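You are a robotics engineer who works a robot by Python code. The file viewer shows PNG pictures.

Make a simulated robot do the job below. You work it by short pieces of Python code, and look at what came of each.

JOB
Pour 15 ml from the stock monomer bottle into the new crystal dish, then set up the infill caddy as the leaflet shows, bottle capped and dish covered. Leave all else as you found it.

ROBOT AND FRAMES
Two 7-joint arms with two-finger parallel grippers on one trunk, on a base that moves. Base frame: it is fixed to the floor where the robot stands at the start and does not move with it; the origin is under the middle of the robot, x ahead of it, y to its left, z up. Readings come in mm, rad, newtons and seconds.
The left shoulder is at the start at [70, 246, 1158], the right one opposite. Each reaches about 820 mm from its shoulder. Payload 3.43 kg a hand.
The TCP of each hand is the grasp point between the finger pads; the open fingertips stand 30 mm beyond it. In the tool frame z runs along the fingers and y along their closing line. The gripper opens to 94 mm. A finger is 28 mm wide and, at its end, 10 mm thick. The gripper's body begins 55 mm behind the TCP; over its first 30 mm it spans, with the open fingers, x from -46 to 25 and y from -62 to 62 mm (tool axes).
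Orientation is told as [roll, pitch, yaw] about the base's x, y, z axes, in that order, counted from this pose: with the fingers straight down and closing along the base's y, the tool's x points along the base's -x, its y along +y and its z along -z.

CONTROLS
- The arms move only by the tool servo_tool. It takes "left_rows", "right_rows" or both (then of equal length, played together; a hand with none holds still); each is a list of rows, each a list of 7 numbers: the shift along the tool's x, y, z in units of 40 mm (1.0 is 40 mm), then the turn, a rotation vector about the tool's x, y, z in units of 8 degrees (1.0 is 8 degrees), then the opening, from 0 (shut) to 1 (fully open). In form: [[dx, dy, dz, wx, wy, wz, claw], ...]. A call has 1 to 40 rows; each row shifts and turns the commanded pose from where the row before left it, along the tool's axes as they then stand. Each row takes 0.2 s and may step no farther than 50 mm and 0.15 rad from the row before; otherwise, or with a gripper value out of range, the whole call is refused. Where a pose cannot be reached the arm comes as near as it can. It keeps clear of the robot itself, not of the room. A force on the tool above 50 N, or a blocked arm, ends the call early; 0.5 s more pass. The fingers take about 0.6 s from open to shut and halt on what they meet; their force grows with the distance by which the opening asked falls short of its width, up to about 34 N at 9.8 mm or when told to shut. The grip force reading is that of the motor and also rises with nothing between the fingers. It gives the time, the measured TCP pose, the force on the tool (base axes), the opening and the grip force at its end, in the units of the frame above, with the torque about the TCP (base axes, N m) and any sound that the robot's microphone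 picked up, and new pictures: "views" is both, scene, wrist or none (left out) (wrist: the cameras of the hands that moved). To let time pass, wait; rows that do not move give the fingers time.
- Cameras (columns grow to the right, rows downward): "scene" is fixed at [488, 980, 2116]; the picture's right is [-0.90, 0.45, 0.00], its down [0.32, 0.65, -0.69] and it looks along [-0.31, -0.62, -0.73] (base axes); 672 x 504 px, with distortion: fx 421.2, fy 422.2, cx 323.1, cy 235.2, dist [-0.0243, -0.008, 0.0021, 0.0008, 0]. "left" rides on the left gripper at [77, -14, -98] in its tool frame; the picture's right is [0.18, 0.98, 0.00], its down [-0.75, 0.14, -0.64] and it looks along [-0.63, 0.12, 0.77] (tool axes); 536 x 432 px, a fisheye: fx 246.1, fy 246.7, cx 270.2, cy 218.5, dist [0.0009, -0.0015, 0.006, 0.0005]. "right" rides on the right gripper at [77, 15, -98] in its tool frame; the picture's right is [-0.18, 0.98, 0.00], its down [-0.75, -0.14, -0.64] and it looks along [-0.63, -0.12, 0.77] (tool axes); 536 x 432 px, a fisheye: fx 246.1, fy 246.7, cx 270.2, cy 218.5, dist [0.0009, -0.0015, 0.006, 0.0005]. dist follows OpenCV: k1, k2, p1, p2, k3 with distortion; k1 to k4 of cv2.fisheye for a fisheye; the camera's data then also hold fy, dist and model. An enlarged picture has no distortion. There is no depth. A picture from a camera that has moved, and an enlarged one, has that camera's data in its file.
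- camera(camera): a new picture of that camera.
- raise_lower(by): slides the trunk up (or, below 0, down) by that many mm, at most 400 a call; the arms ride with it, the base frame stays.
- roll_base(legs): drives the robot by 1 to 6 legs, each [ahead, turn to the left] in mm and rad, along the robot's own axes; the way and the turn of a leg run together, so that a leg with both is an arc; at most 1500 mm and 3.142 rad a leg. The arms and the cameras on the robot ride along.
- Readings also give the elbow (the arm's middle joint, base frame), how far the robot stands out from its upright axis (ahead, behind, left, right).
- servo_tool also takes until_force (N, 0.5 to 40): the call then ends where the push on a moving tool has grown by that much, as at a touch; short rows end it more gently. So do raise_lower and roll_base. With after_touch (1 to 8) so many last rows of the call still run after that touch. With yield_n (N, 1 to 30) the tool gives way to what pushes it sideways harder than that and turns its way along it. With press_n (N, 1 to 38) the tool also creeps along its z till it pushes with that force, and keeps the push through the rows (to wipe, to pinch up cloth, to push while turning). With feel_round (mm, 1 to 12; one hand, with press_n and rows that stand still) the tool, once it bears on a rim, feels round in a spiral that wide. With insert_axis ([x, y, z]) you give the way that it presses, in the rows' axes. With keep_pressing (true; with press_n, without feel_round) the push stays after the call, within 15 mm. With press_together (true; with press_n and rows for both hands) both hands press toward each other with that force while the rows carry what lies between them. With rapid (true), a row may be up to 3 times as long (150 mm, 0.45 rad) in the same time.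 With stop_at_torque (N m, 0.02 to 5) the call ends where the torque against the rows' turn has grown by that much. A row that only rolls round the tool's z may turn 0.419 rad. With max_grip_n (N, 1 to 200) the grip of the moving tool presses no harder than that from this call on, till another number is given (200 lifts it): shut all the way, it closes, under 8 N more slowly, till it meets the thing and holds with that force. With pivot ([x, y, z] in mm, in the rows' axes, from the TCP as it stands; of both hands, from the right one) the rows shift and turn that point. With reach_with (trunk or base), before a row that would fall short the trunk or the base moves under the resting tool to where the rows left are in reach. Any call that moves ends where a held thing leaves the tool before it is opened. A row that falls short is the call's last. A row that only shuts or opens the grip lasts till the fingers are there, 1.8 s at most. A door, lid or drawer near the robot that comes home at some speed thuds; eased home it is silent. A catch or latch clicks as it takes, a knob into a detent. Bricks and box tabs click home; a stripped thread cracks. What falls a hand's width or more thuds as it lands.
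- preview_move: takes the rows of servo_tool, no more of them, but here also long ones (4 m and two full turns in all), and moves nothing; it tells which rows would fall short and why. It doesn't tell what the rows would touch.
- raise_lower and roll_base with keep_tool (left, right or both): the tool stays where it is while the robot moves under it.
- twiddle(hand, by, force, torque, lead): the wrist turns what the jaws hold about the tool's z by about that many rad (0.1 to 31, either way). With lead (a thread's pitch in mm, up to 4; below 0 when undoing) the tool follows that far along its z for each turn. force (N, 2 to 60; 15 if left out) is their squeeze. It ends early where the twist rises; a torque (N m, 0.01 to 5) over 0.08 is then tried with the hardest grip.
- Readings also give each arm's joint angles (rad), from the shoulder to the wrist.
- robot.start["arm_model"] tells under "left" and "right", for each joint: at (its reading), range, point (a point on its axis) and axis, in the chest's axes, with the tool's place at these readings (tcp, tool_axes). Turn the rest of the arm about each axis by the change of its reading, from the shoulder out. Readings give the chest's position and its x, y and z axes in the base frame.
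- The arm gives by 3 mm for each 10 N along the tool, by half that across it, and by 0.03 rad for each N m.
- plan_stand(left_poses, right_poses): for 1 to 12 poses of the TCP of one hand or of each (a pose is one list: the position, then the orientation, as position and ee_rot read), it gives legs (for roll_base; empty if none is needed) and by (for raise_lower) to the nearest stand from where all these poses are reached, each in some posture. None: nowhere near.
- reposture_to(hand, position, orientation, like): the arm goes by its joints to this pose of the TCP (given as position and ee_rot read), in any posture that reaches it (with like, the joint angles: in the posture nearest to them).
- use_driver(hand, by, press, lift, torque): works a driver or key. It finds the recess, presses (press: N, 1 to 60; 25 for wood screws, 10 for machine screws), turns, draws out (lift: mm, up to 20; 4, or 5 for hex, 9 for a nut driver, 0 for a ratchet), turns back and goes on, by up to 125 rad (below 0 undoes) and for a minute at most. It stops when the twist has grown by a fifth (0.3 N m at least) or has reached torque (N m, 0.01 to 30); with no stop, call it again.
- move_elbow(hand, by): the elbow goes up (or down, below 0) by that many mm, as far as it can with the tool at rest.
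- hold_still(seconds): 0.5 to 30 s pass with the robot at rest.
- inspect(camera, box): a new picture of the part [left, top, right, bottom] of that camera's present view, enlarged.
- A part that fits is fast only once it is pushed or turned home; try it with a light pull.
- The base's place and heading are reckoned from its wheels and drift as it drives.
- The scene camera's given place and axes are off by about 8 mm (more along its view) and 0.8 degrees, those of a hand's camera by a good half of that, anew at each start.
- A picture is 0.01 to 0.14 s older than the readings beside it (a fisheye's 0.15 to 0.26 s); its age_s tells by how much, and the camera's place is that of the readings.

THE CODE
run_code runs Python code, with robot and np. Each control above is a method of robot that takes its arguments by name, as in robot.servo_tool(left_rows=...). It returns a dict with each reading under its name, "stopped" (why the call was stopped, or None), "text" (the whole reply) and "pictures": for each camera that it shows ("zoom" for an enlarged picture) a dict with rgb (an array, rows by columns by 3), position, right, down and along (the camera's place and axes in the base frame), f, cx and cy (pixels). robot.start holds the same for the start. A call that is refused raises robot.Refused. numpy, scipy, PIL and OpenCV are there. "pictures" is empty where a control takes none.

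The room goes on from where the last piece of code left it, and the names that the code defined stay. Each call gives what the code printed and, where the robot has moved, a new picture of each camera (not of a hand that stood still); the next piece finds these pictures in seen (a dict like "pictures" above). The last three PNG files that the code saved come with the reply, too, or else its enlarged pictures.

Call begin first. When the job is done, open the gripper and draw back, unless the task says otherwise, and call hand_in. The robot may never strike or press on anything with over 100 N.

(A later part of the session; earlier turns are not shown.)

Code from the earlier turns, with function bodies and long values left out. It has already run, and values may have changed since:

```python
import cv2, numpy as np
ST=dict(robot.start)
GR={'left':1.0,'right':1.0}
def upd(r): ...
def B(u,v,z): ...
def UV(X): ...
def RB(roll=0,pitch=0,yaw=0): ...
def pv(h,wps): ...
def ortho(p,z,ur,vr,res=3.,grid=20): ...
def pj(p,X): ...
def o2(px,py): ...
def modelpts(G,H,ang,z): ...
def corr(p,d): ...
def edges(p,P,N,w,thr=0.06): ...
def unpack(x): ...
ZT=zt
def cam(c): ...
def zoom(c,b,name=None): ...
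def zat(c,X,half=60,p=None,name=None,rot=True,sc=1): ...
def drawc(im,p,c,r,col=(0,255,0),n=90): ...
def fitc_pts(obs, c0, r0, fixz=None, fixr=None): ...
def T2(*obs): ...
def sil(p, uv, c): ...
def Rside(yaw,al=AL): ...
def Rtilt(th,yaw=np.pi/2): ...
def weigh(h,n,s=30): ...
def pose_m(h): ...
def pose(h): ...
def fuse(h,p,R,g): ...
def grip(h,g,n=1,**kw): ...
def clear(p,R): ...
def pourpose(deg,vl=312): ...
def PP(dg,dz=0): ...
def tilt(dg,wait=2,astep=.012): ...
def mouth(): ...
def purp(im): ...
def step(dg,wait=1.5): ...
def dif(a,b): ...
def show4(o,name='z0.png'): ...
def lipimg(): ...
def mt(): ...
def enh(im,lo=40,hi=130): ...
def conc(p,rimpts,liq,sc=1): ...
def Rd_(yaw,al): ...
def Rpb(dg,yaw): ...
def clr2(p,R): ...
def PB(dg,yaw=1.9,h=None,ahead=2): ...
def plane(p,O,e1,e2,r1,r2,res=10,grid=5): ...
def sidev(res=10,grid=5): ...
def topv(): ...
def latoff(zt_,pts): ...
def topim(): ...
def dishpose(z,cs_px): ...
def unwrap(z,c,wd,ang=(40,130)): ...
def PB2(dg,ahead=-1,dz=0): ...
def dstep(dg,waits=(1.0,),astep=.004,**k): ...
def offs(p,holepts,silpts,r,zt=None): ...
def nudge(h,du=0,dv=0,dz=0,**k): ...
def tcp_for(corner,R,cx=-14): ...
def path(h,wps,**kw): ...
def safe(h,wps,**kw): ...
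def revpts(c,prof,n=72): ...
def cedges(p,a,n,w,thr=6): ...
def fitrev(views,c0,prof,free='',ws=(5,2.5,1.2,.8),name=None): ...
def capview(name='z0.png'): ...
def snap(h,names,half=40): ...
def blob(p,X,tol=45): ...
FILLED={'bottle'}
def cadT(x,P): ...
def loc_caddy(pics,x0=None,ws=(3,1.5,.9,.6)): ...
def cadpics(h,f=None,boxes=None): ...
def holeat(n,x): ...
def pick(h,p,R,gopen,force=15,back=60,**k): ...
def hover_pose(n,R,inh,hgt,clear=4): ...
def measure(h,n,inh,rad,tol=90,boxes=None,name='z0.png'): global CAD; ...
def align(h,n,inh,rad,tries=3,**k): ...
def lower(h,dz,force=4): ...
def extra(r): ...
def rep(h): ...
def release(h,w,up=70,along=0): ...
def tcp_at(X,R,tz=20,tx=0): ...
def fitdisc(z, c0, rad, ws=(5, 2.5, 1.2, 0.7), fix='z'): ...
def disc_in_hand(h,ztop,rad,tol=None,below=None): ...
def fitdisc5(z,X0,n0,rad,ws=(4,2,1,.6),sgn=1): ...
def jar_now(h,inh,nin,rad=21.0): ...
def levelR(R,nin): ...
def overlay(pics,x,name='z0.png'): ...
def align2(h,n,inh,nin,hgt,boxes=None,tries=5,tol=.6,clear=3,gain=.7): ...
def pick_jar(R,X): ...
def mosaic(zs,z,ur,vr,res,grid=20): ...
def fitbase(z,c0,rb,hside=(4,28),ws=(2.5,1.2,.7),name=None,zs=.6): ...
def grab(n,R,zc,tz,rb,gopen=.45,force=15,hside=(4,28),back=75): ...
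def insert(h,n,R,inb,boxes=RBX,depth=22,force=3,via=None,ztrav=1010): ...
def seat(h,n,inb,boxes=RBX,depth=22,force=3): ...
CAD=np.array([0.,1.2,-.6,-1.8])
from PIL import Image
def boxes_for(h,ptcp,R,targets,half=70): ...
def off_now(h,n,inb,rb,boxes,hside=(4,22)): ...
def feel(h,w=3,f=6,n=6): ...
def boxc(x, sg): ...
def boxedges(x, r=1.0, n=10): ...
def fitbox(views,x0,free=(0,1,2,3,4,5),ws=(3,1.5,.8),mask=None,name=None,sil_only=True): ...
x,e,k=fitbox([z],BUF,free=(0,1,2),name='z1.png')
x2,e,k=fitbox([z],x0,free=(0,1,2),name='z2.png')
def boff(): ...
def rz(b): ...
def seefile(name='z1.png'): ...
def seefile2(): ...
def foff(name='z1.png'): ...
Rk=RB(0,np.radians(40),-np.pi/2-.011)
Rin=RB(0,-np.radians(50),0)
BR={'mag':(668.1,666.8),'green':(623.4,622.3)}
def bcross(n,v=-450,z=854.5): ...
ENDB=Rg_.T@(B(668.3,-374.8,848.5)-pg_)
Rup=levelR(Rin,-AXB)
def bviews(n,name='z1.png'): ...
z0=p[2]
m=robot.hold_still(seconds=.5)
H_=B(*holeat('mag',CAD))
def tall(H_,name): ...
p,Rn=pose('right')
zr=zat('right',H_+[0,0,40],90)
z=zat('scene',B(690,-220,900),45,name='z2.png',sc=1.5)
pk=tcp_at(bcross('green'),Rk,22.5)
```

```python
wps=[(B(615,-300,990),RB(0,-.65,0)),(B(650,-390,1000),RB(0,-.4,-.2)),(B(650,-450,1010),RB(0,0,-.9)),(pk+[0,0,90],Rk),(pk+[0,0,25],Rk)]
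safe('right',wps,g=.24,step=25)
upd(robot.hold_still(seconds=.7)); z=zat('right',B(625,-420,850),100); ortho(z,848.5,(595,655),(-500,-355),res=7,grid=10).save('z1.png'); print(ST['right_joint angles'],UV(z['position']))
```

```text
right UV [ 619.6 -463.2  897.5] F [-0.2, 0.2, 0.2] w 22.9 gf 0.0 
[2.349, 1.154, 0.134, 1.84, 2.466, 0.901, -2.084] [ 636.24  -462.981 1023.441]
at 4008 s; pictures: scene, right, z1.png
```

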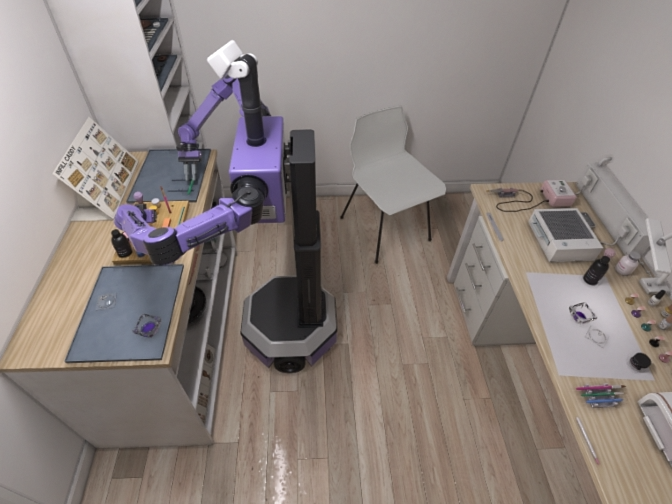

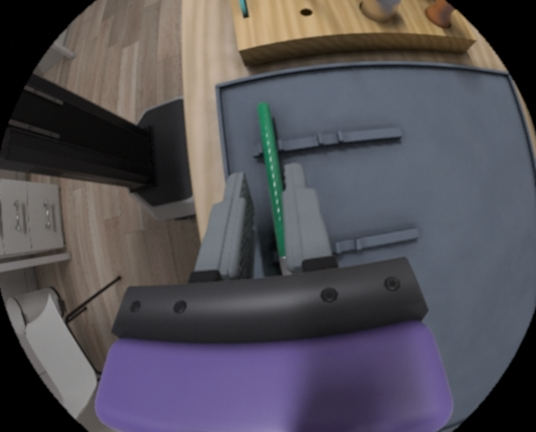

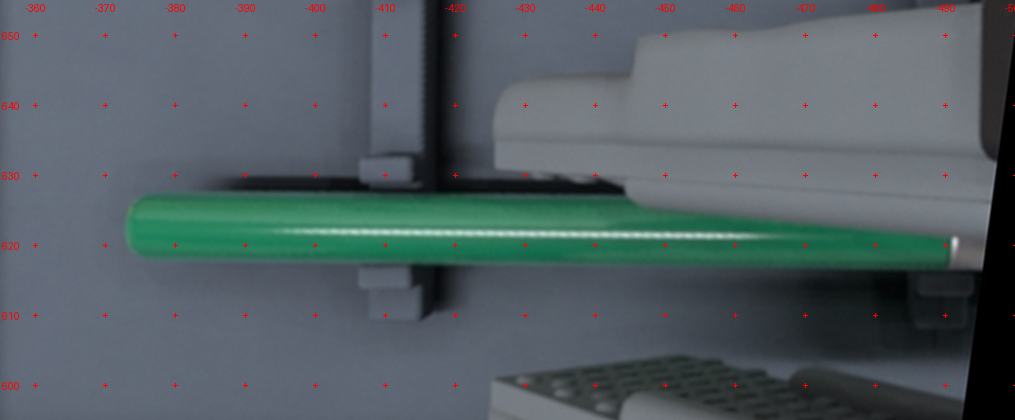

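```python
pk2=pk+B(-.3,0,-.5)
r=path('right',[(pk2+[0,0,18],Rk),(pk2,Rk)],step=3,until_force=3,g=.24); print(r['stopped'])
GR['right']=0; upd(robot.servo_tool(right_rows=[[0,0,0,0,0,0,0]],max_grip_n=20)); grip('right',0,3); m=upd(robot.hold_still(seconds=.6)); print(m['right_mean force'])
pg_,Rg_=pose_m('right'); za=zat('right',B(622,-405,850),65); ortho(za,848.5,(600,645),(-450,-360),res=10,grid=5).save('z1.png'); print(UV(za['position']),UV(pg_))
nudge('right',0,0,20,step=3,until_force=4); m=upd(robot.hold_still(seconds=.6)); print(m['right_mean force'],m['right_grip_width'])
```

```text
right UV [ 622.7 -464.5  871.2] F [0.5, -0.6, 0.4] w 22.9 gf 0.0 
None
right UV [ 623.2 -464.8  871.7] F [-1.1, -0.5, -0.1] w 8.6 gf 22.8 
[0.32, 0.01, -0.25]
[ 639.614 -463.959  998.138] [ 624.535 -465.606  872.8  ]
[0.02, 0.0, -0.22] 8.6
at 4015 s; pictures: scene, right, z1.png
```

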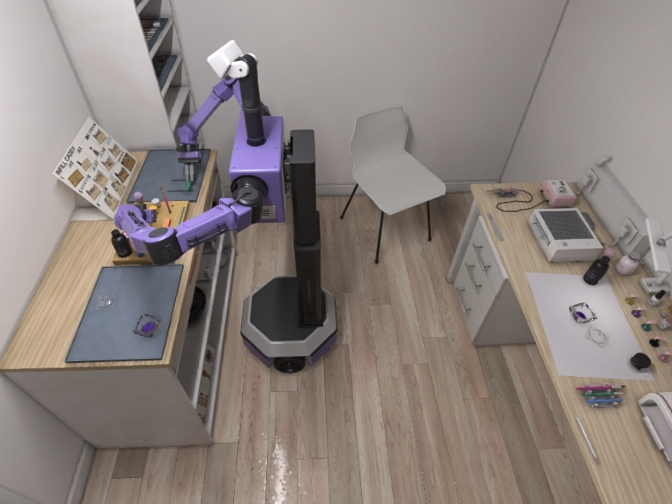

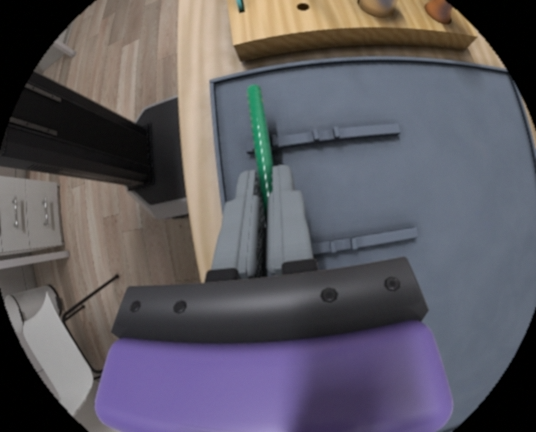

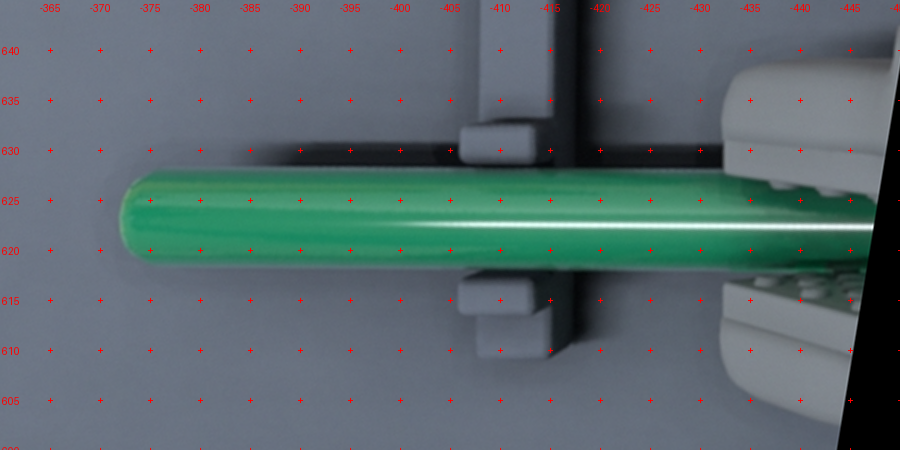

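```python
hc=holeat('green',CAD); ph=B(hc[0]+2.5,hc[1]-2.5,hc[2]+9)-Rup@ENDB; print(UV(ph))
p,Rn=pose('right')
wps=[(np.r_[p[:2],1000],Rn),(B(660,-450,1020),RB(0,-.1,-.9)),(B(680,-400,1010),Rup),(B(656,-330,985),Rup),(ph+[0,0,20],Rup),(ph,Rup)]
print(pv('right',wps)); safe('right',wps[:-1],step=20,astep=.09); path('right',wps[-1:],step=5,until_force=3)
bviews('green')
```

```text
[ 656.417 -289.392  956.097]
every row is in reach
right UV [ 656.4 -290.4  975.6] F [0.0, -0.4, -0.3] w 8.6 gf 23.7 
right UV [ 656.5 -289.1  956.6] F [-0.6, 0.8, -1.2] w 8.6 gf 23.0 
model end-hole [ 2.2 -1.4 10.1] cams [-148.   15.   98.] [  2. 317. 133.]
at 4025 s; pictures: scene, right, z1.png
```

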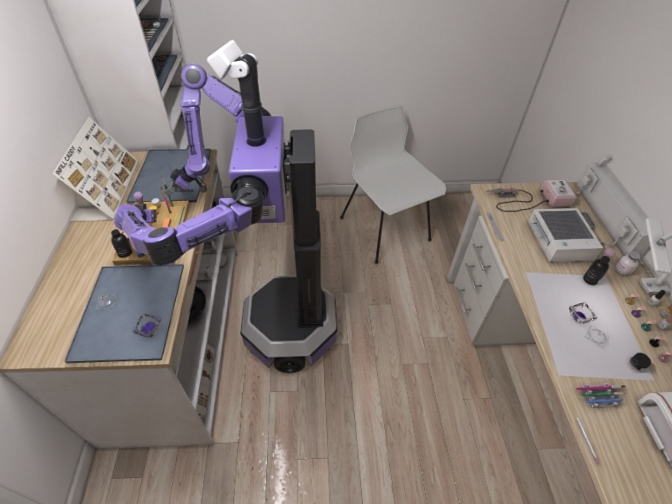

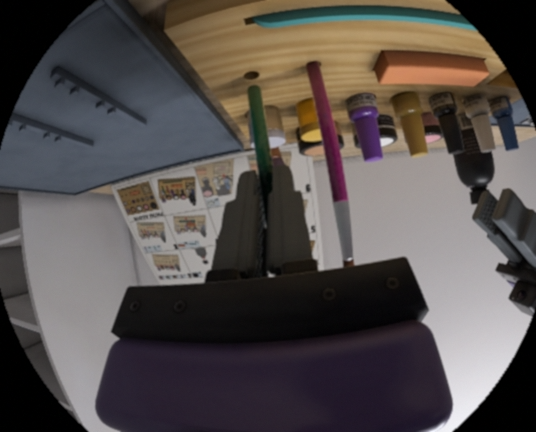

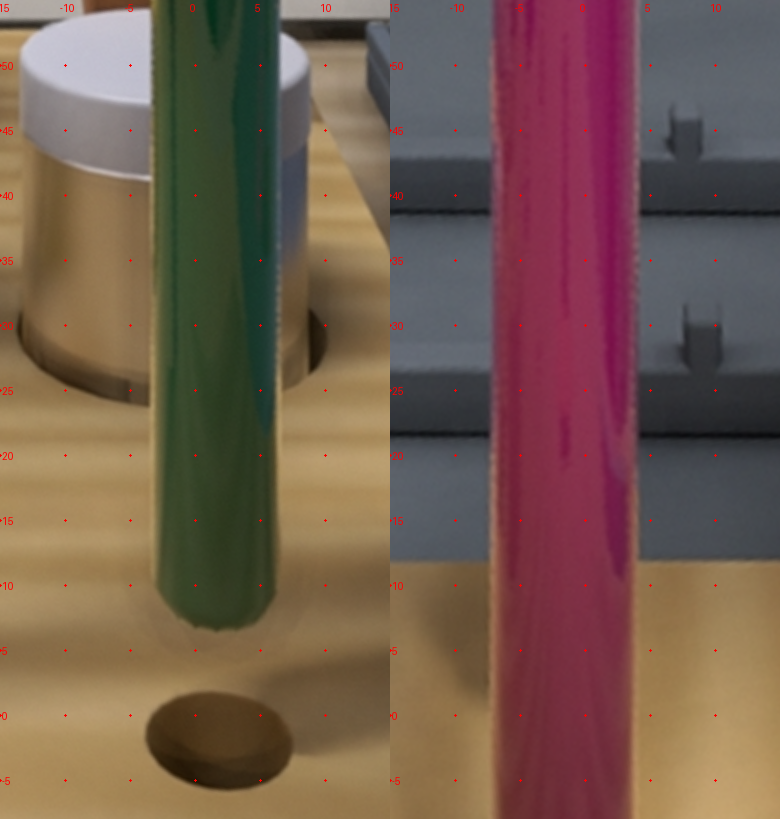

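```python
safe('left',[(B(590,-60,990),RB(0,-.85,-np.pi/2+.25))],step=20)
def bviews(n,name='z1.png'):
    upd(robot.hold_still(seconds=.7)); p,Rm=pose_m('right'); E_=p+Rm@ENDB; hc=holeat(n,CAD); H_=B(*hc)
    zr=zat('right',H_+[0,0,22],55); zl=zat('left',H_+[0,0,25],42)
    a=plane(zr,H_,B(0,-1,0),np.array([0,0,1.]),(-15,15),(-8,55),res=13,grid=5); b=plane(zl,H_,B(-1,0,0),np.array([0,0,1.]),(-15,15),(-8,55),res=13,grid=5)
    Image.fromarray(np.hstack([np.array(a),np.array(b)])).save(name); print('model end-hole',UV(E_-H_).round(1),'cams',UV(zr['position']-H_).round(),UV(zl['position']-H_).round())
bviews('green')
```

```text
left UV [589.8 -59.2 990.4] F [-0.4, -0.2, 0.9] w 16.1 gf 0.1 
model end-hole [ 2.3 -1.4 10.1] cams [-148.   15.   98.] [-129.  346.  134.]
at 4027 s; pictures: scene, left, z1.png
```

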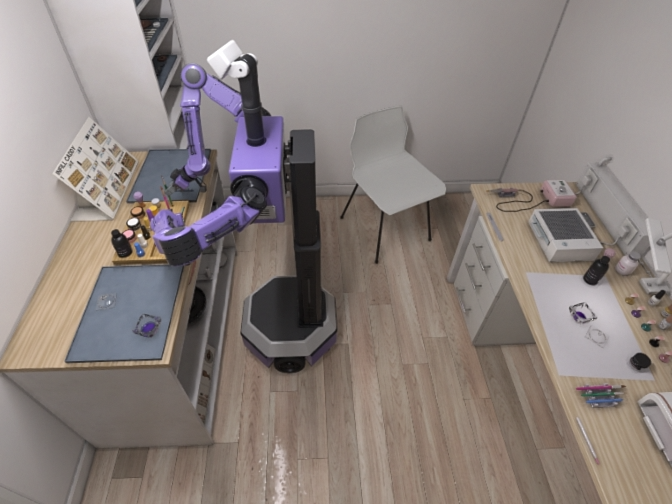

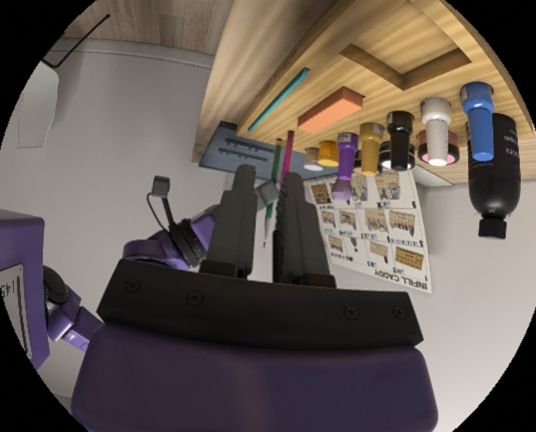

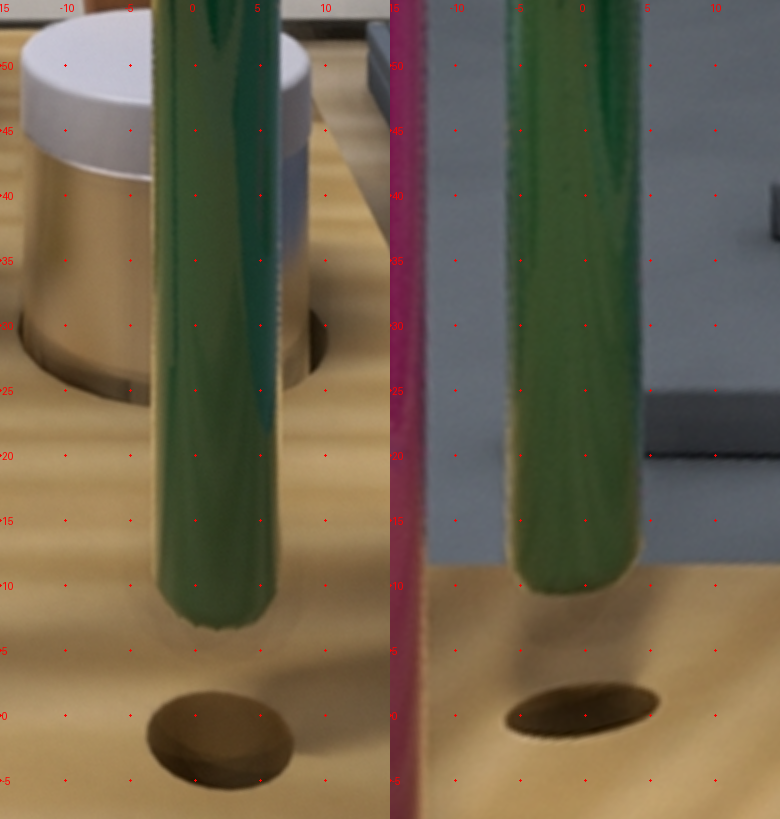

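```python
p,Rn=pose('right'); z0=p[2]; r=path('right',[(p+B(-.7,-.3,-6),Rn),(p+B(-.7,-.3,-36),Rn)],step=1.5,until_force=2.5); m=robot.hold_still(seconds=.5); print(z0-pose('right')[0][2],m['right_mean force'],m['right_moment']); bviews('green')
```

```text
right UV [ 656.8 -289.5  926.8] F [0.9, 0.4, 1.3] w 8.6 gf 22.8 STOP stopped in row 24 (right hand): the force on the tool changed by as mu
29.753313824137763 [-0.02, -0.45, 0.76] [-0.01, 0.03, 0.0]
model end-hole [  2.8  -2.4 -20.3] cams [-147.   15.   70.] [-129.  346.  134.]
at 4034 s; pictures: scene, right, z1.png
```

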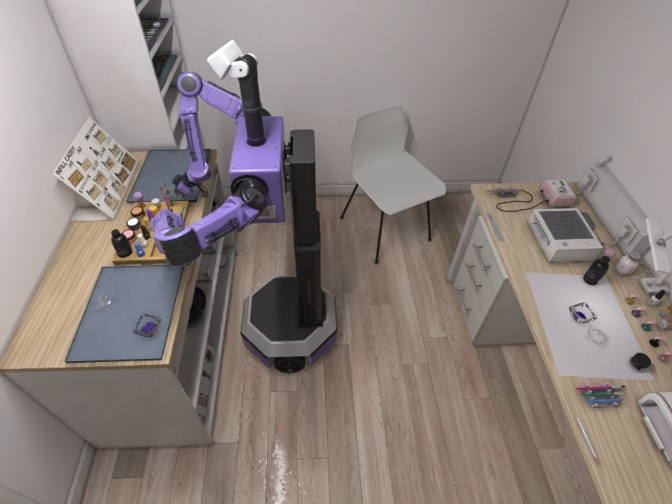

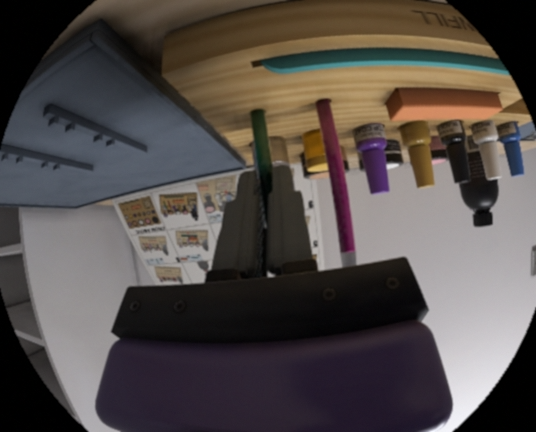

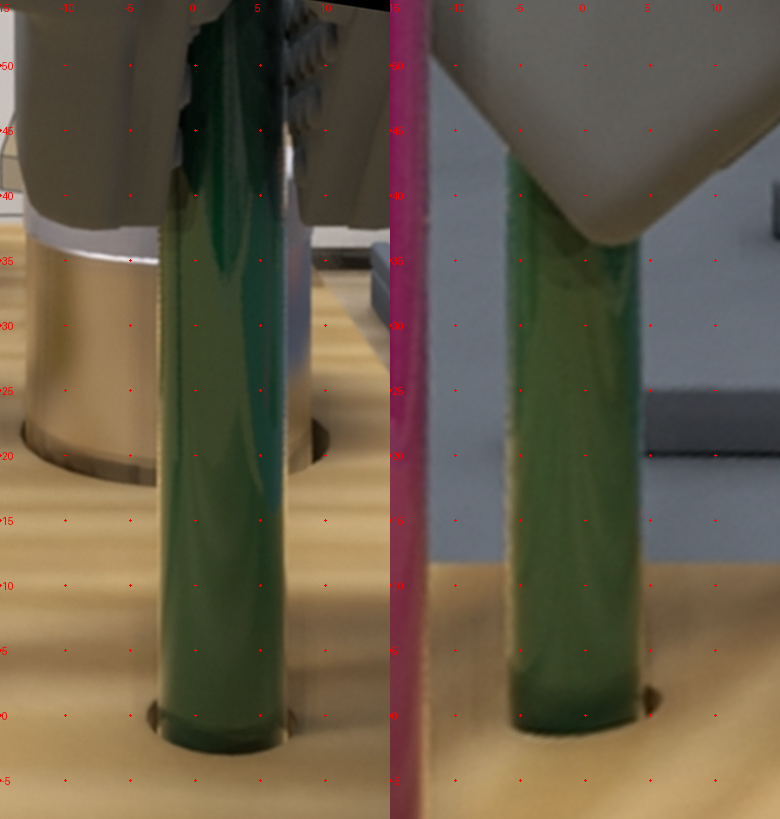

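```python
grip('right',.22,4); p,Rn=pose('right'); r=path('right',[(p+B(-42,0,0),Rn)],step=6,until_force=3,quiet=True); safe('right',[(B(610,-320,975),RB(0,-.7,0))],step=15); FILLED.add('green')
upd(robot.hold_still(seconds=.7)); H_=B(677,-267,ZT); zr=zat('right',H_+[0,0,60],110); plane(zr,H_,B(0,-1,0),np.array([0,0,1.]),(-45,45),(-8,120),res=6,grid=5).save('z1.png')
safe('right',[(B(650,-400,1020),RB(0,-.4,0)),(B(670,-480,1070),RB(0,-.2,0))],step=25,quiet=True)
safe('left',[(B(640,20,1030),RB(0,-.3,-.6)),(B(665,-15,990),RB(0,-.2,0))],step=25,g=.9)
upd(robot.hold_still(seconds=.7)); z=zat('left',B(667,-32,850),85); x,e,k=loc_caddy([z]); print(x,e,k,UV(z['position']))
ortho(z,ZT,(620,715),(-80,15),res=9,grid=5).save('z2.png')
```

```text
right UV [ 656.9 -289.5  926.8] F [-0.3, -0.1, -0.4] w 20.4 gf 0.1 
Traceback (most recent call last):
  File "code185", line 1, in <module>
    grip('right',.22,4); p,Rn=pose('right'); r=path('right',[(p+B(-42,0,0),Rn)],step=6,until_force=3,quiet=True); safe('right',[(B(610,-320,975),RB(0,-.7,0))],step=15); FILLED.add('green')
                                                                                                                  ~~~~^^^^^^^^^^^^^^^^^^^^^^^^^^^^^^^^^^^^^^^^^^^^^^^^^
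  File "code88", line 9, in safe
    if 'every row is in reach' not in t: raise RuntimeError('NOT MOVED: '+t[:300])
                                         ^^^^^^^^^^^^^^^^^^^^^^^^^^^^^^^^^^^^^^^^^
RuntimeError: NOT MOVED: right hand would fall short: row 1 (row 1: joint 4 at its end (1 is at the shoulder); short by 19.0 mm and 0.052 rad; the last pose is in reach with the trunk moved by 50.0 mm; with reach_with the robot looks for a place from which the rows are in reach)
at 4037 s; pictures: scene, right
```

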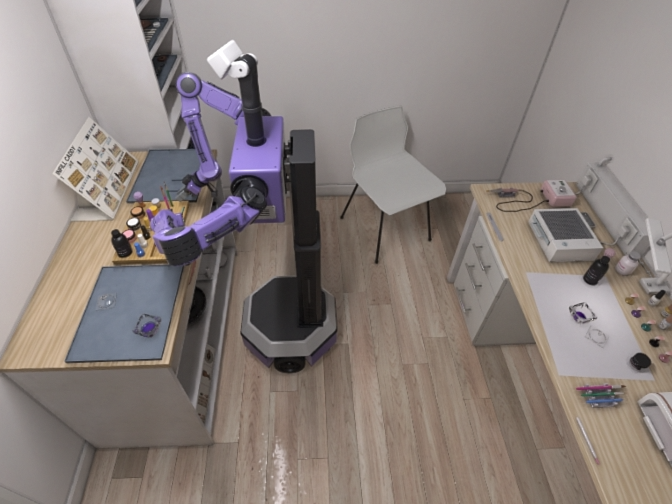

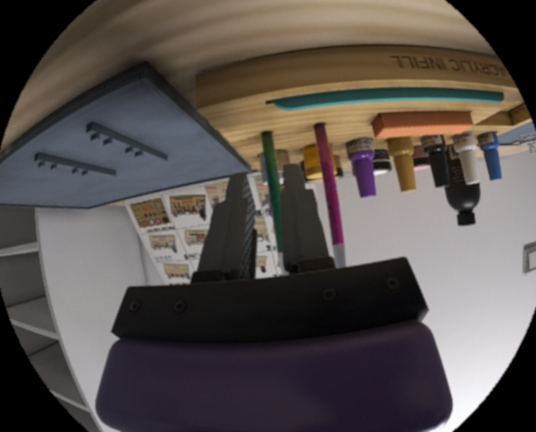

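```python
FILLED.add('green'); safe('right',[(B(618,-325,945),RB(0,-.55,0))],step=15)
upd(robot.hold_still(seconds=.7)); H_=B(677,-267,ZT); zr=zat('right',H_+[0,0,40],125); plane(zr,H_,B(0,-1,0),np.array([0,0,1.]),(-45,45),(-8,120),res=6,grid=5).save('z1.png')
safe('right',[(B(640,-420,990),RB(0,-.3,0)),(B(670,-490,1060),RB(0,-.2,0))],step=25,quiet=True)
safe('left',[(B(620,20,1030),RB(0,-.3,-.6)),(B(665,-15,1000),RB(0,-.2,0))],step=25,g=.9)
upd(robot.hold_still(seconds=.7)); z=zat('left',B(667,-32,850),85); x,e,k=loc_caddy([z]); print(x,e,k,UV(z['position']))
ortho(z,ZT,(620,715),(-80,15),res=9,grid=5).save('z2.png')
```

```text
right UV [ 617.9 -324.8  945.1] F [-0.3, -0.1, 0.5] w 20.4 gf 0.1 
left UV [665.1 -14.8 999.8] F [0.0, -0.6, 0.0] w 84.7 gf 0.1 
[-1.043  0.794 -0.185 -4.477] 0.05 44 [ 566.775  -27.387 1077.079]
at 4046 s; pictures: scene, right, left, z1.png, z2.png
```

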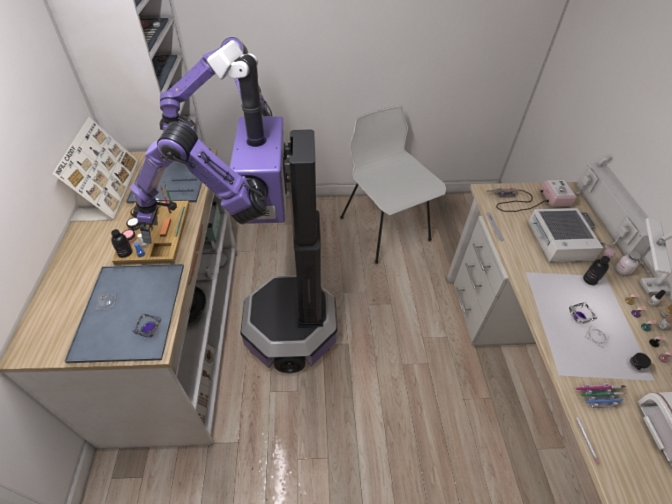

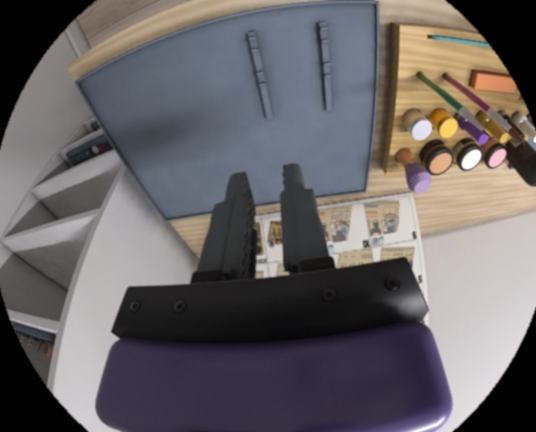

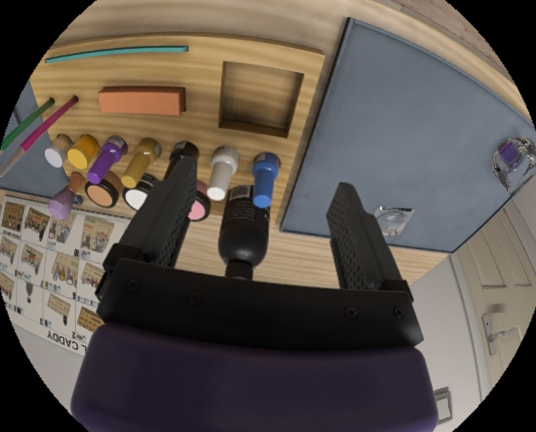

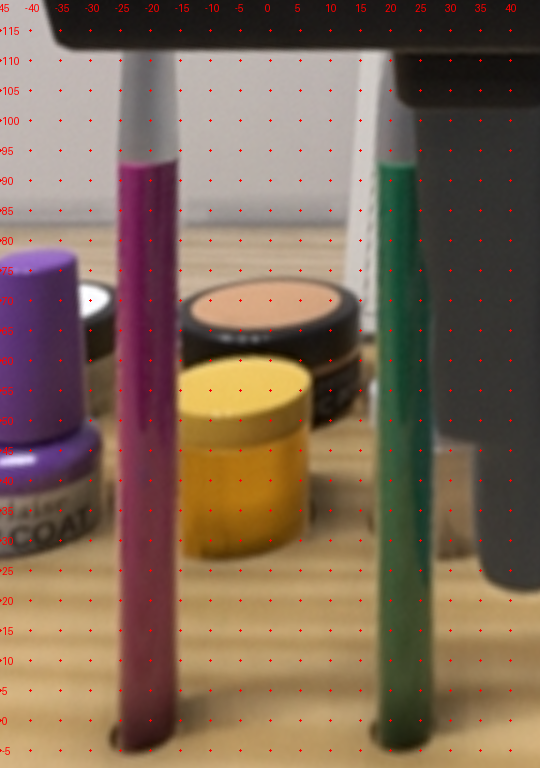

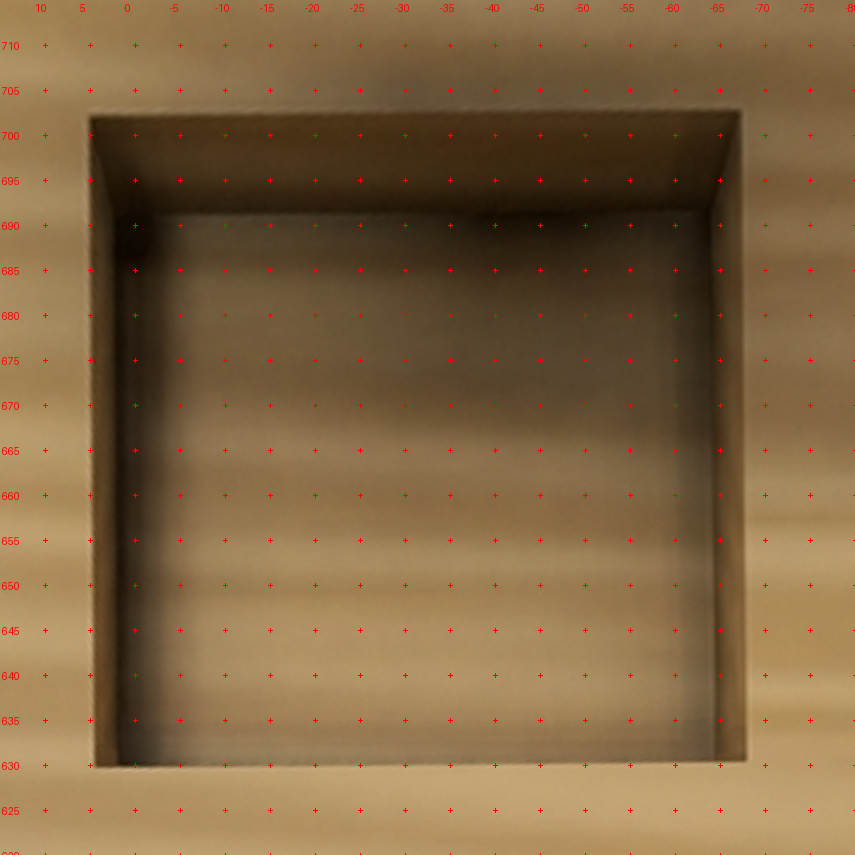

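```python
Rdz=RB(0,0,np.radians(-14.5))
safe('left',[(B(650,150,1020),RB(0,-.1,0)),(B(690,310,975),Rdz)],g=1,step=25)
upd(robot.hold_still(seconds=.7)); z=zat('left',B(626,325,870),85); print(UV(z['position'])); zA=z
ortho(z,878.5,(570,685),(268,383),res=8,grid=5).save('z1.png')
safe('left',[(B(626,325,935),Rdz)],g=1,step=15)
upd(robot.hold_still(seconds=.7)); z=zat('left',B(626,325,870),100); print(UV(z['position'])); zB=z
ortho(z,878.5,(570,685),(268,383),res=8,grid=5).save('z2.png')
```

```text
left UV [689.6 309.8 974.8] F [0.7, -0.6, -0.3] w 93.4 gf 0.0 
[ 607.992  317.054 1070.922]
left UV [626.  324.6 935.5] F [0.1, 0.7, -0.4] w 93.4 gf 0.0 
[ 544.159  330.266 1030.709]
at 4052 s; pictures: scene, left, z1.png, z2.png
```

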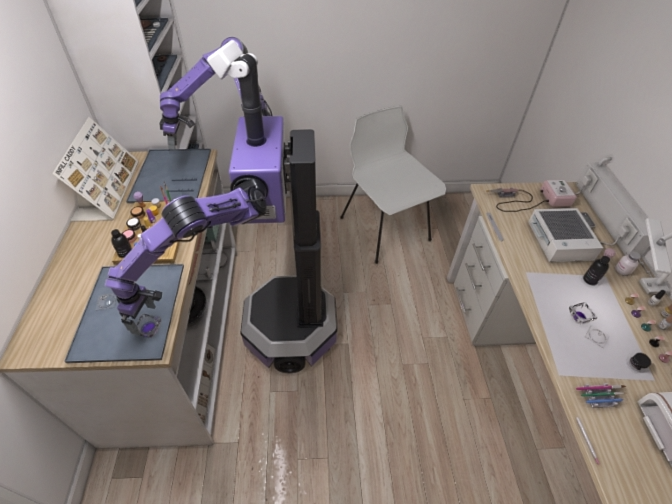

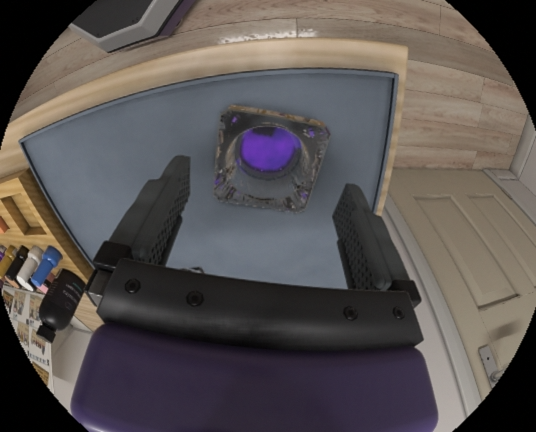

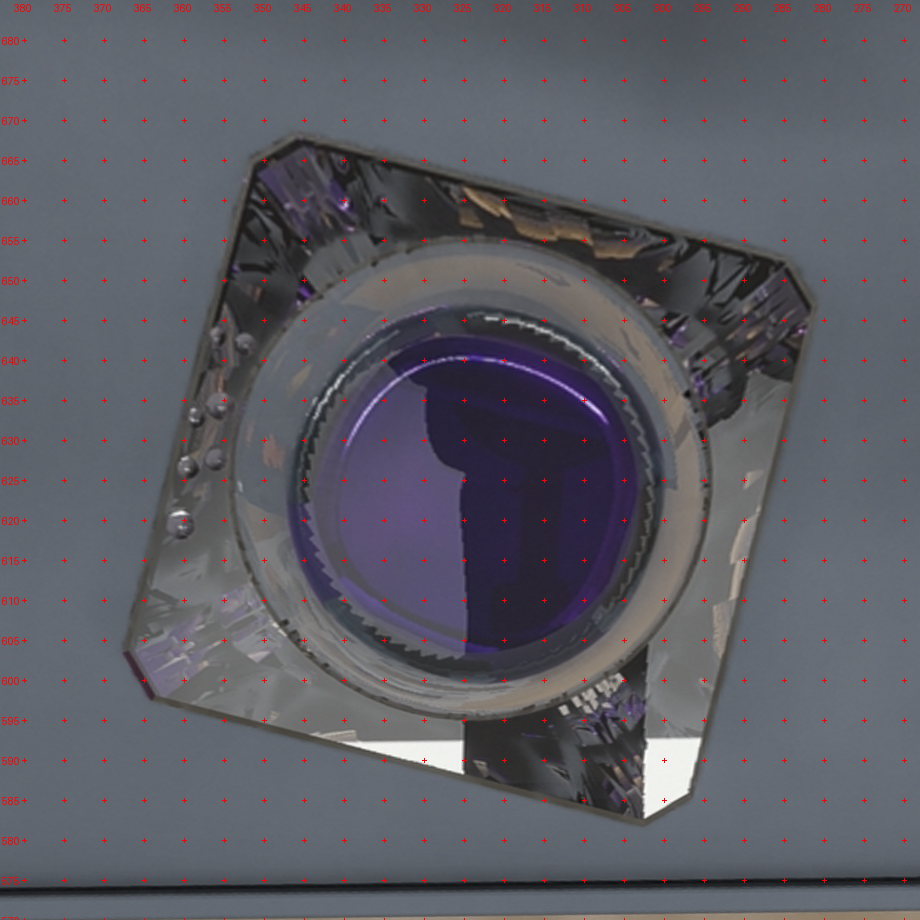

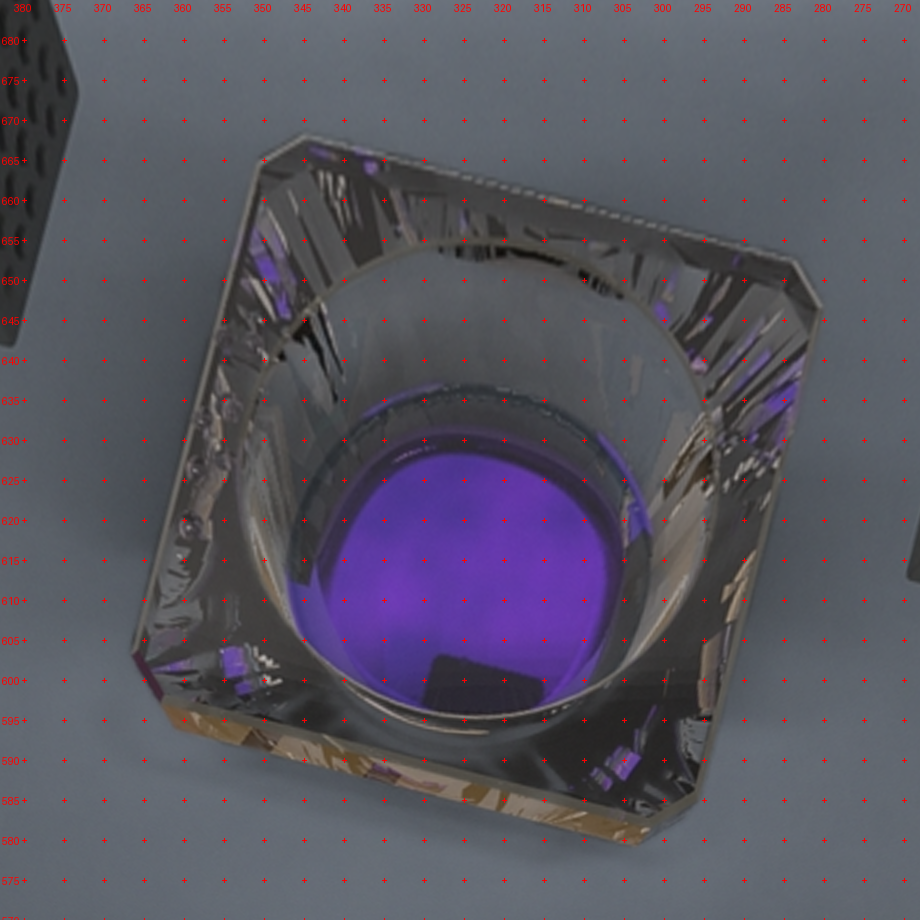

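```python
Rdz=RB(0,0,np.radians(-14.35)); pg=B(625.3,323.9,894)
r=path('left',[(pg,Rdz)],step=4,until_force=3); assert not r['stopped']
GR['left']=0; upd(robot.servo_tool(left_rows=[[0,0,0,0,0,0,0]],max_grip_n=30)); grip('left',0,3); m=upd(robot.hold_still(seconds=.6)); print(m['left_mean force'])
pg_,Rg_=pose_m('left')
def dishin(name):
    p,Rm=pose_m('left'); z=zat('left',p+Rm@[0,0,22],110); plane(z,p+Rm@[0,0,15.5],Rm@[0,-1,0],Rm@[-1,0,0],(-50,50),(-55,45),res=8,grid=5).save(name)
dishin('z1.png')
nudge('left',0,0,15,step=2); m=upd(robot.hold_still(seconds=1)); print(m['left_mean force'],m['left_moment'],m['left_grip_width']); dishin('z2.png')
```

```text
left UV [625.7 323.8 893.9] F [-0.4, 0.3, -0.7] w 93.4 gf 0.0 
left UV [626.  323.7 893.8] F [-0.4, 0.8, 0.3] w 73.5 gf 30.4 
[-0.5, 0.09, 0.53]
[0.23, -0.05, -2.08] [0.01, -0.01, -0.01] 73.5
at 4060 s; pictures: scene, left, z1.png, z2.png
```

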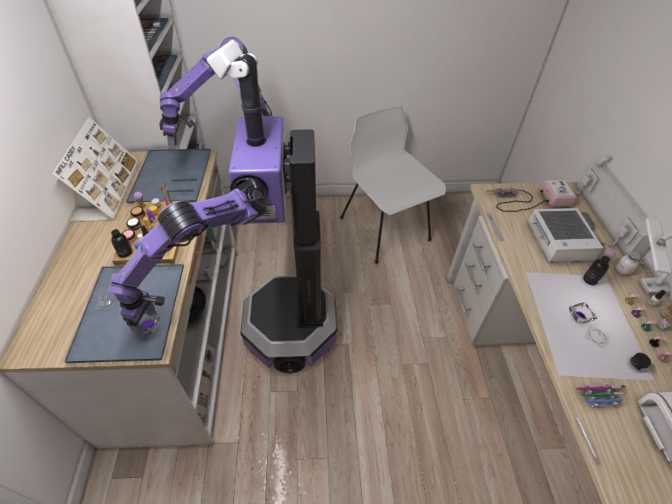

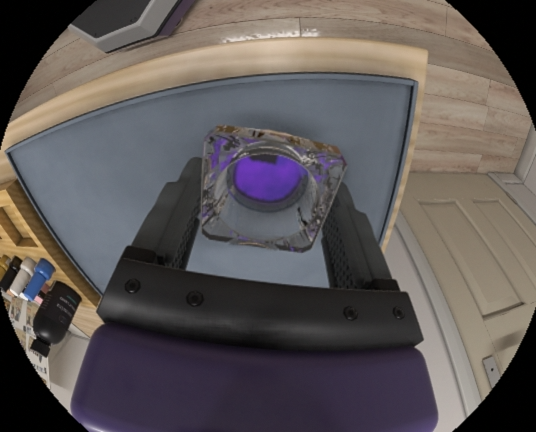

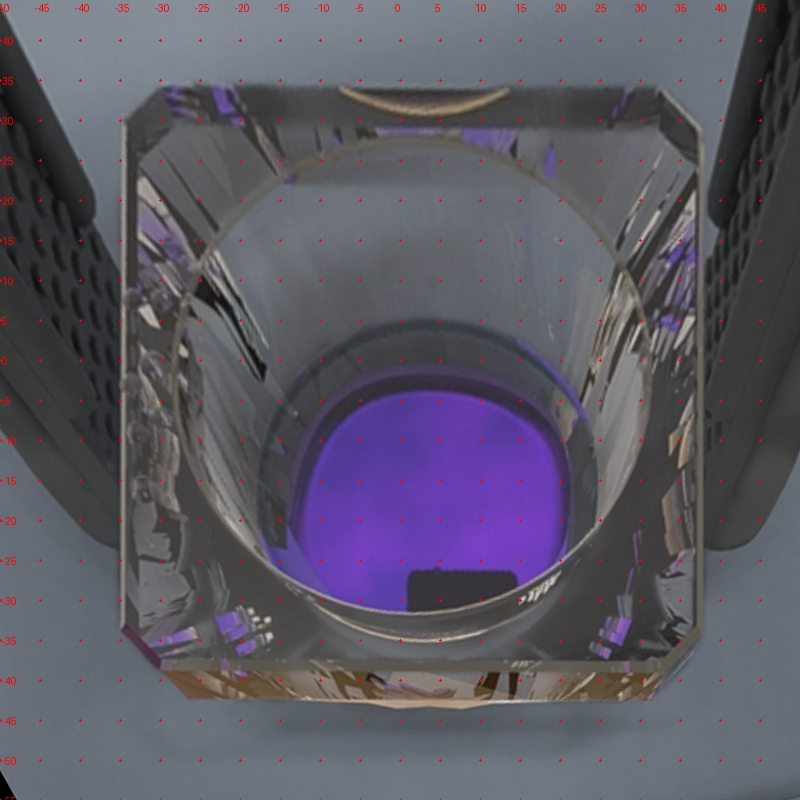

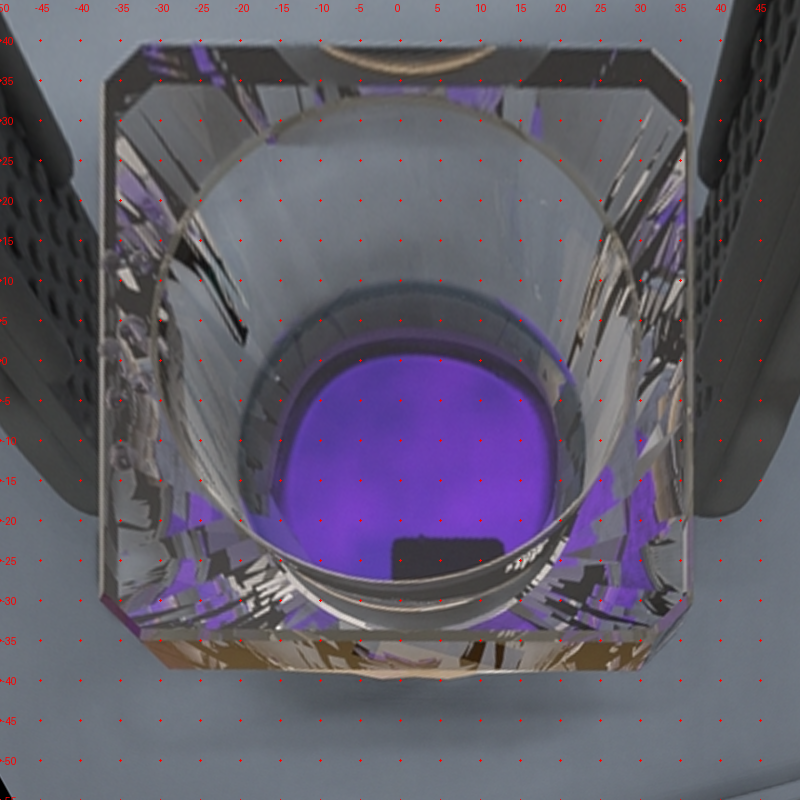

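```python
Rpk=RB(0,0,.009); p,Rn=pose('left')
safe('left',[(np.r_[p[:2],945],Rn)],step=6,quiet=True)
safe('left',[(B(630,310,945),RB(0,0,-.23)),(B(655,40,945),Rpk),(B(666.3,-20,945),Rpk)],step=12,astep=.03,quiet=True)
r=path('left',[(B(666.3,-31.4,940),Rpk),(B(666.3,-31.4,914),Rpk)],step=4,until_force=3)
def dishview(name='z1.png'):
    upd(robot.hold_still(seconds=.8)); z=zat('left',B(660,-31,865),125); cz=z['position'][2]; zt=cz-CDZ
    x,e,k=loc_caddy([z])
    a=ortho(z,zt,(618,712),(-80,18),res=7,grid=5); b=ortho(z,ZT,(618,712),(-80,18),res=7,grid=5)
    Image.fromarray(np.hstack([np.array(a),np.array(b)])).save(name); print('dish top z',round(zt,1),'cam',UV(z['position']).round(1),x.round(1),e,k)
CDZ=(1030.7-935.5)+(893.8-878.5)
dishview()
```

```text
left UV [666.6 -31.2 914.2] F [1.0, -0.5, -2.2] w 73.5 gf 30.6 
dish top z 898.0 cam [ 585.2  -44.6 1008.5] [-3.2  0.   4.2  0.1] 0.06 22
at 4073 s; pictures: scene, left, z1.png
```

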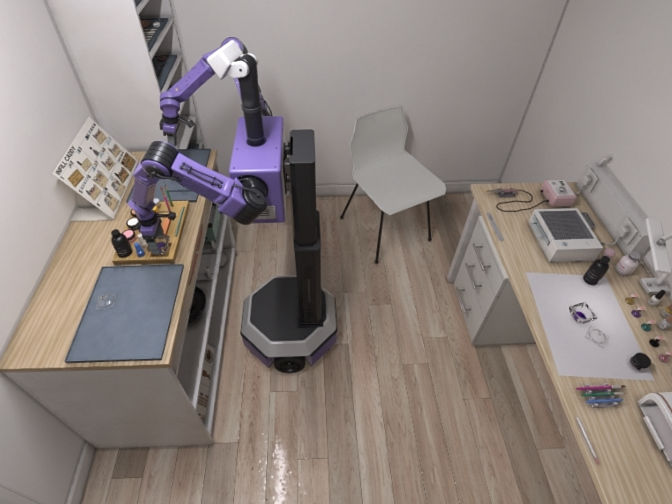

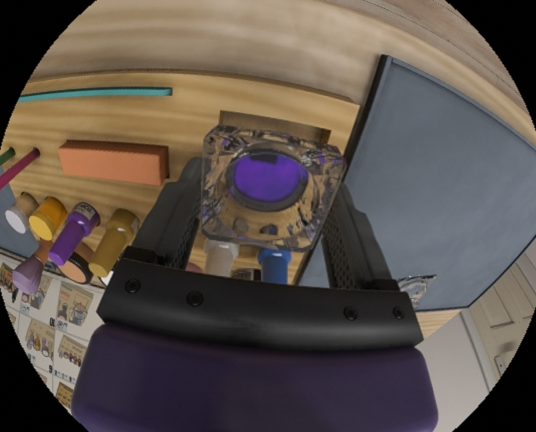

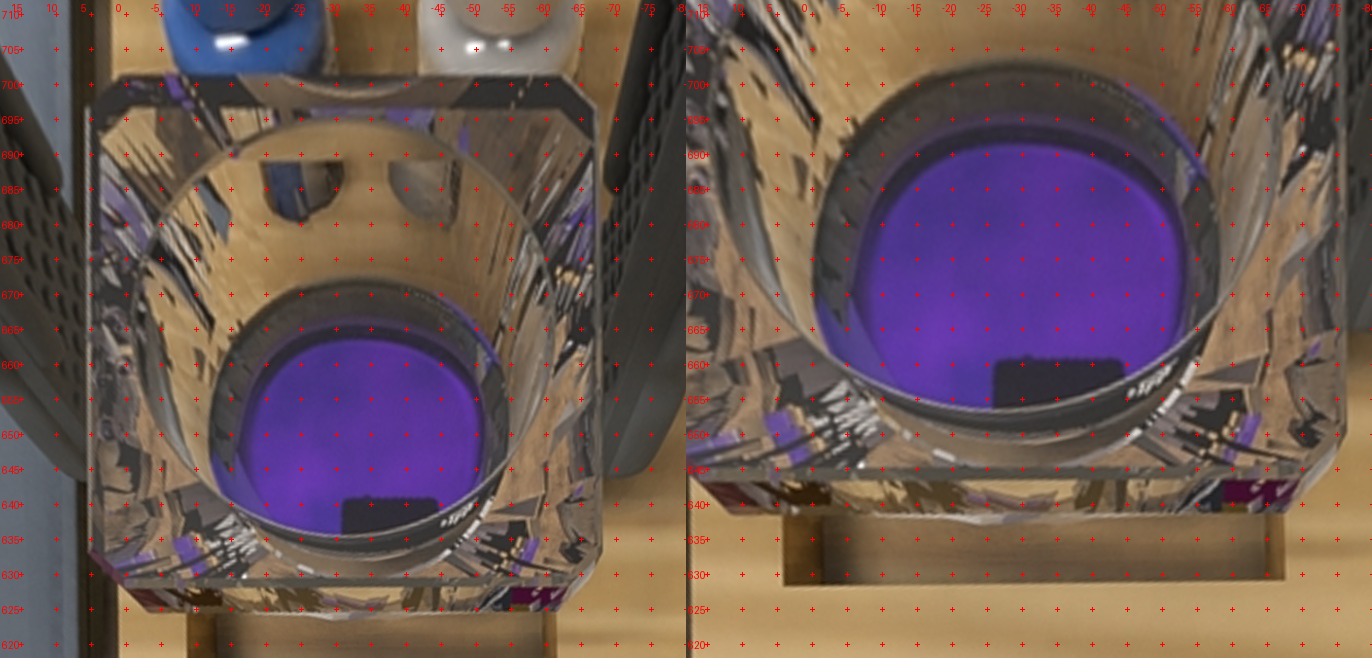

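```python
p,Rn=pose('left'); r=path('left',[(p+B(0,-.4,-4),Rn),(p+B(0,-.4,-22),Rn)],step=1.2,until_force=4); m=robot.hold_still(seconds=1); print(m['left_mean force'],m['left_moment']); dishview()
```

```text
left UV [666.1 -32.1 892.7] F [0.8, 0.5, -0.6] w 73.5 gf 30.7 
[0.11, -0.14, 0.66] [-0.09, -0.01, 0.06]
dish top z 877.9 cam [585.  -46.1 988.4] [-1.4  1.4 -2.8 -1.3] 0.07 20
at 4078 s; pictures: scene, left, z1.png
```

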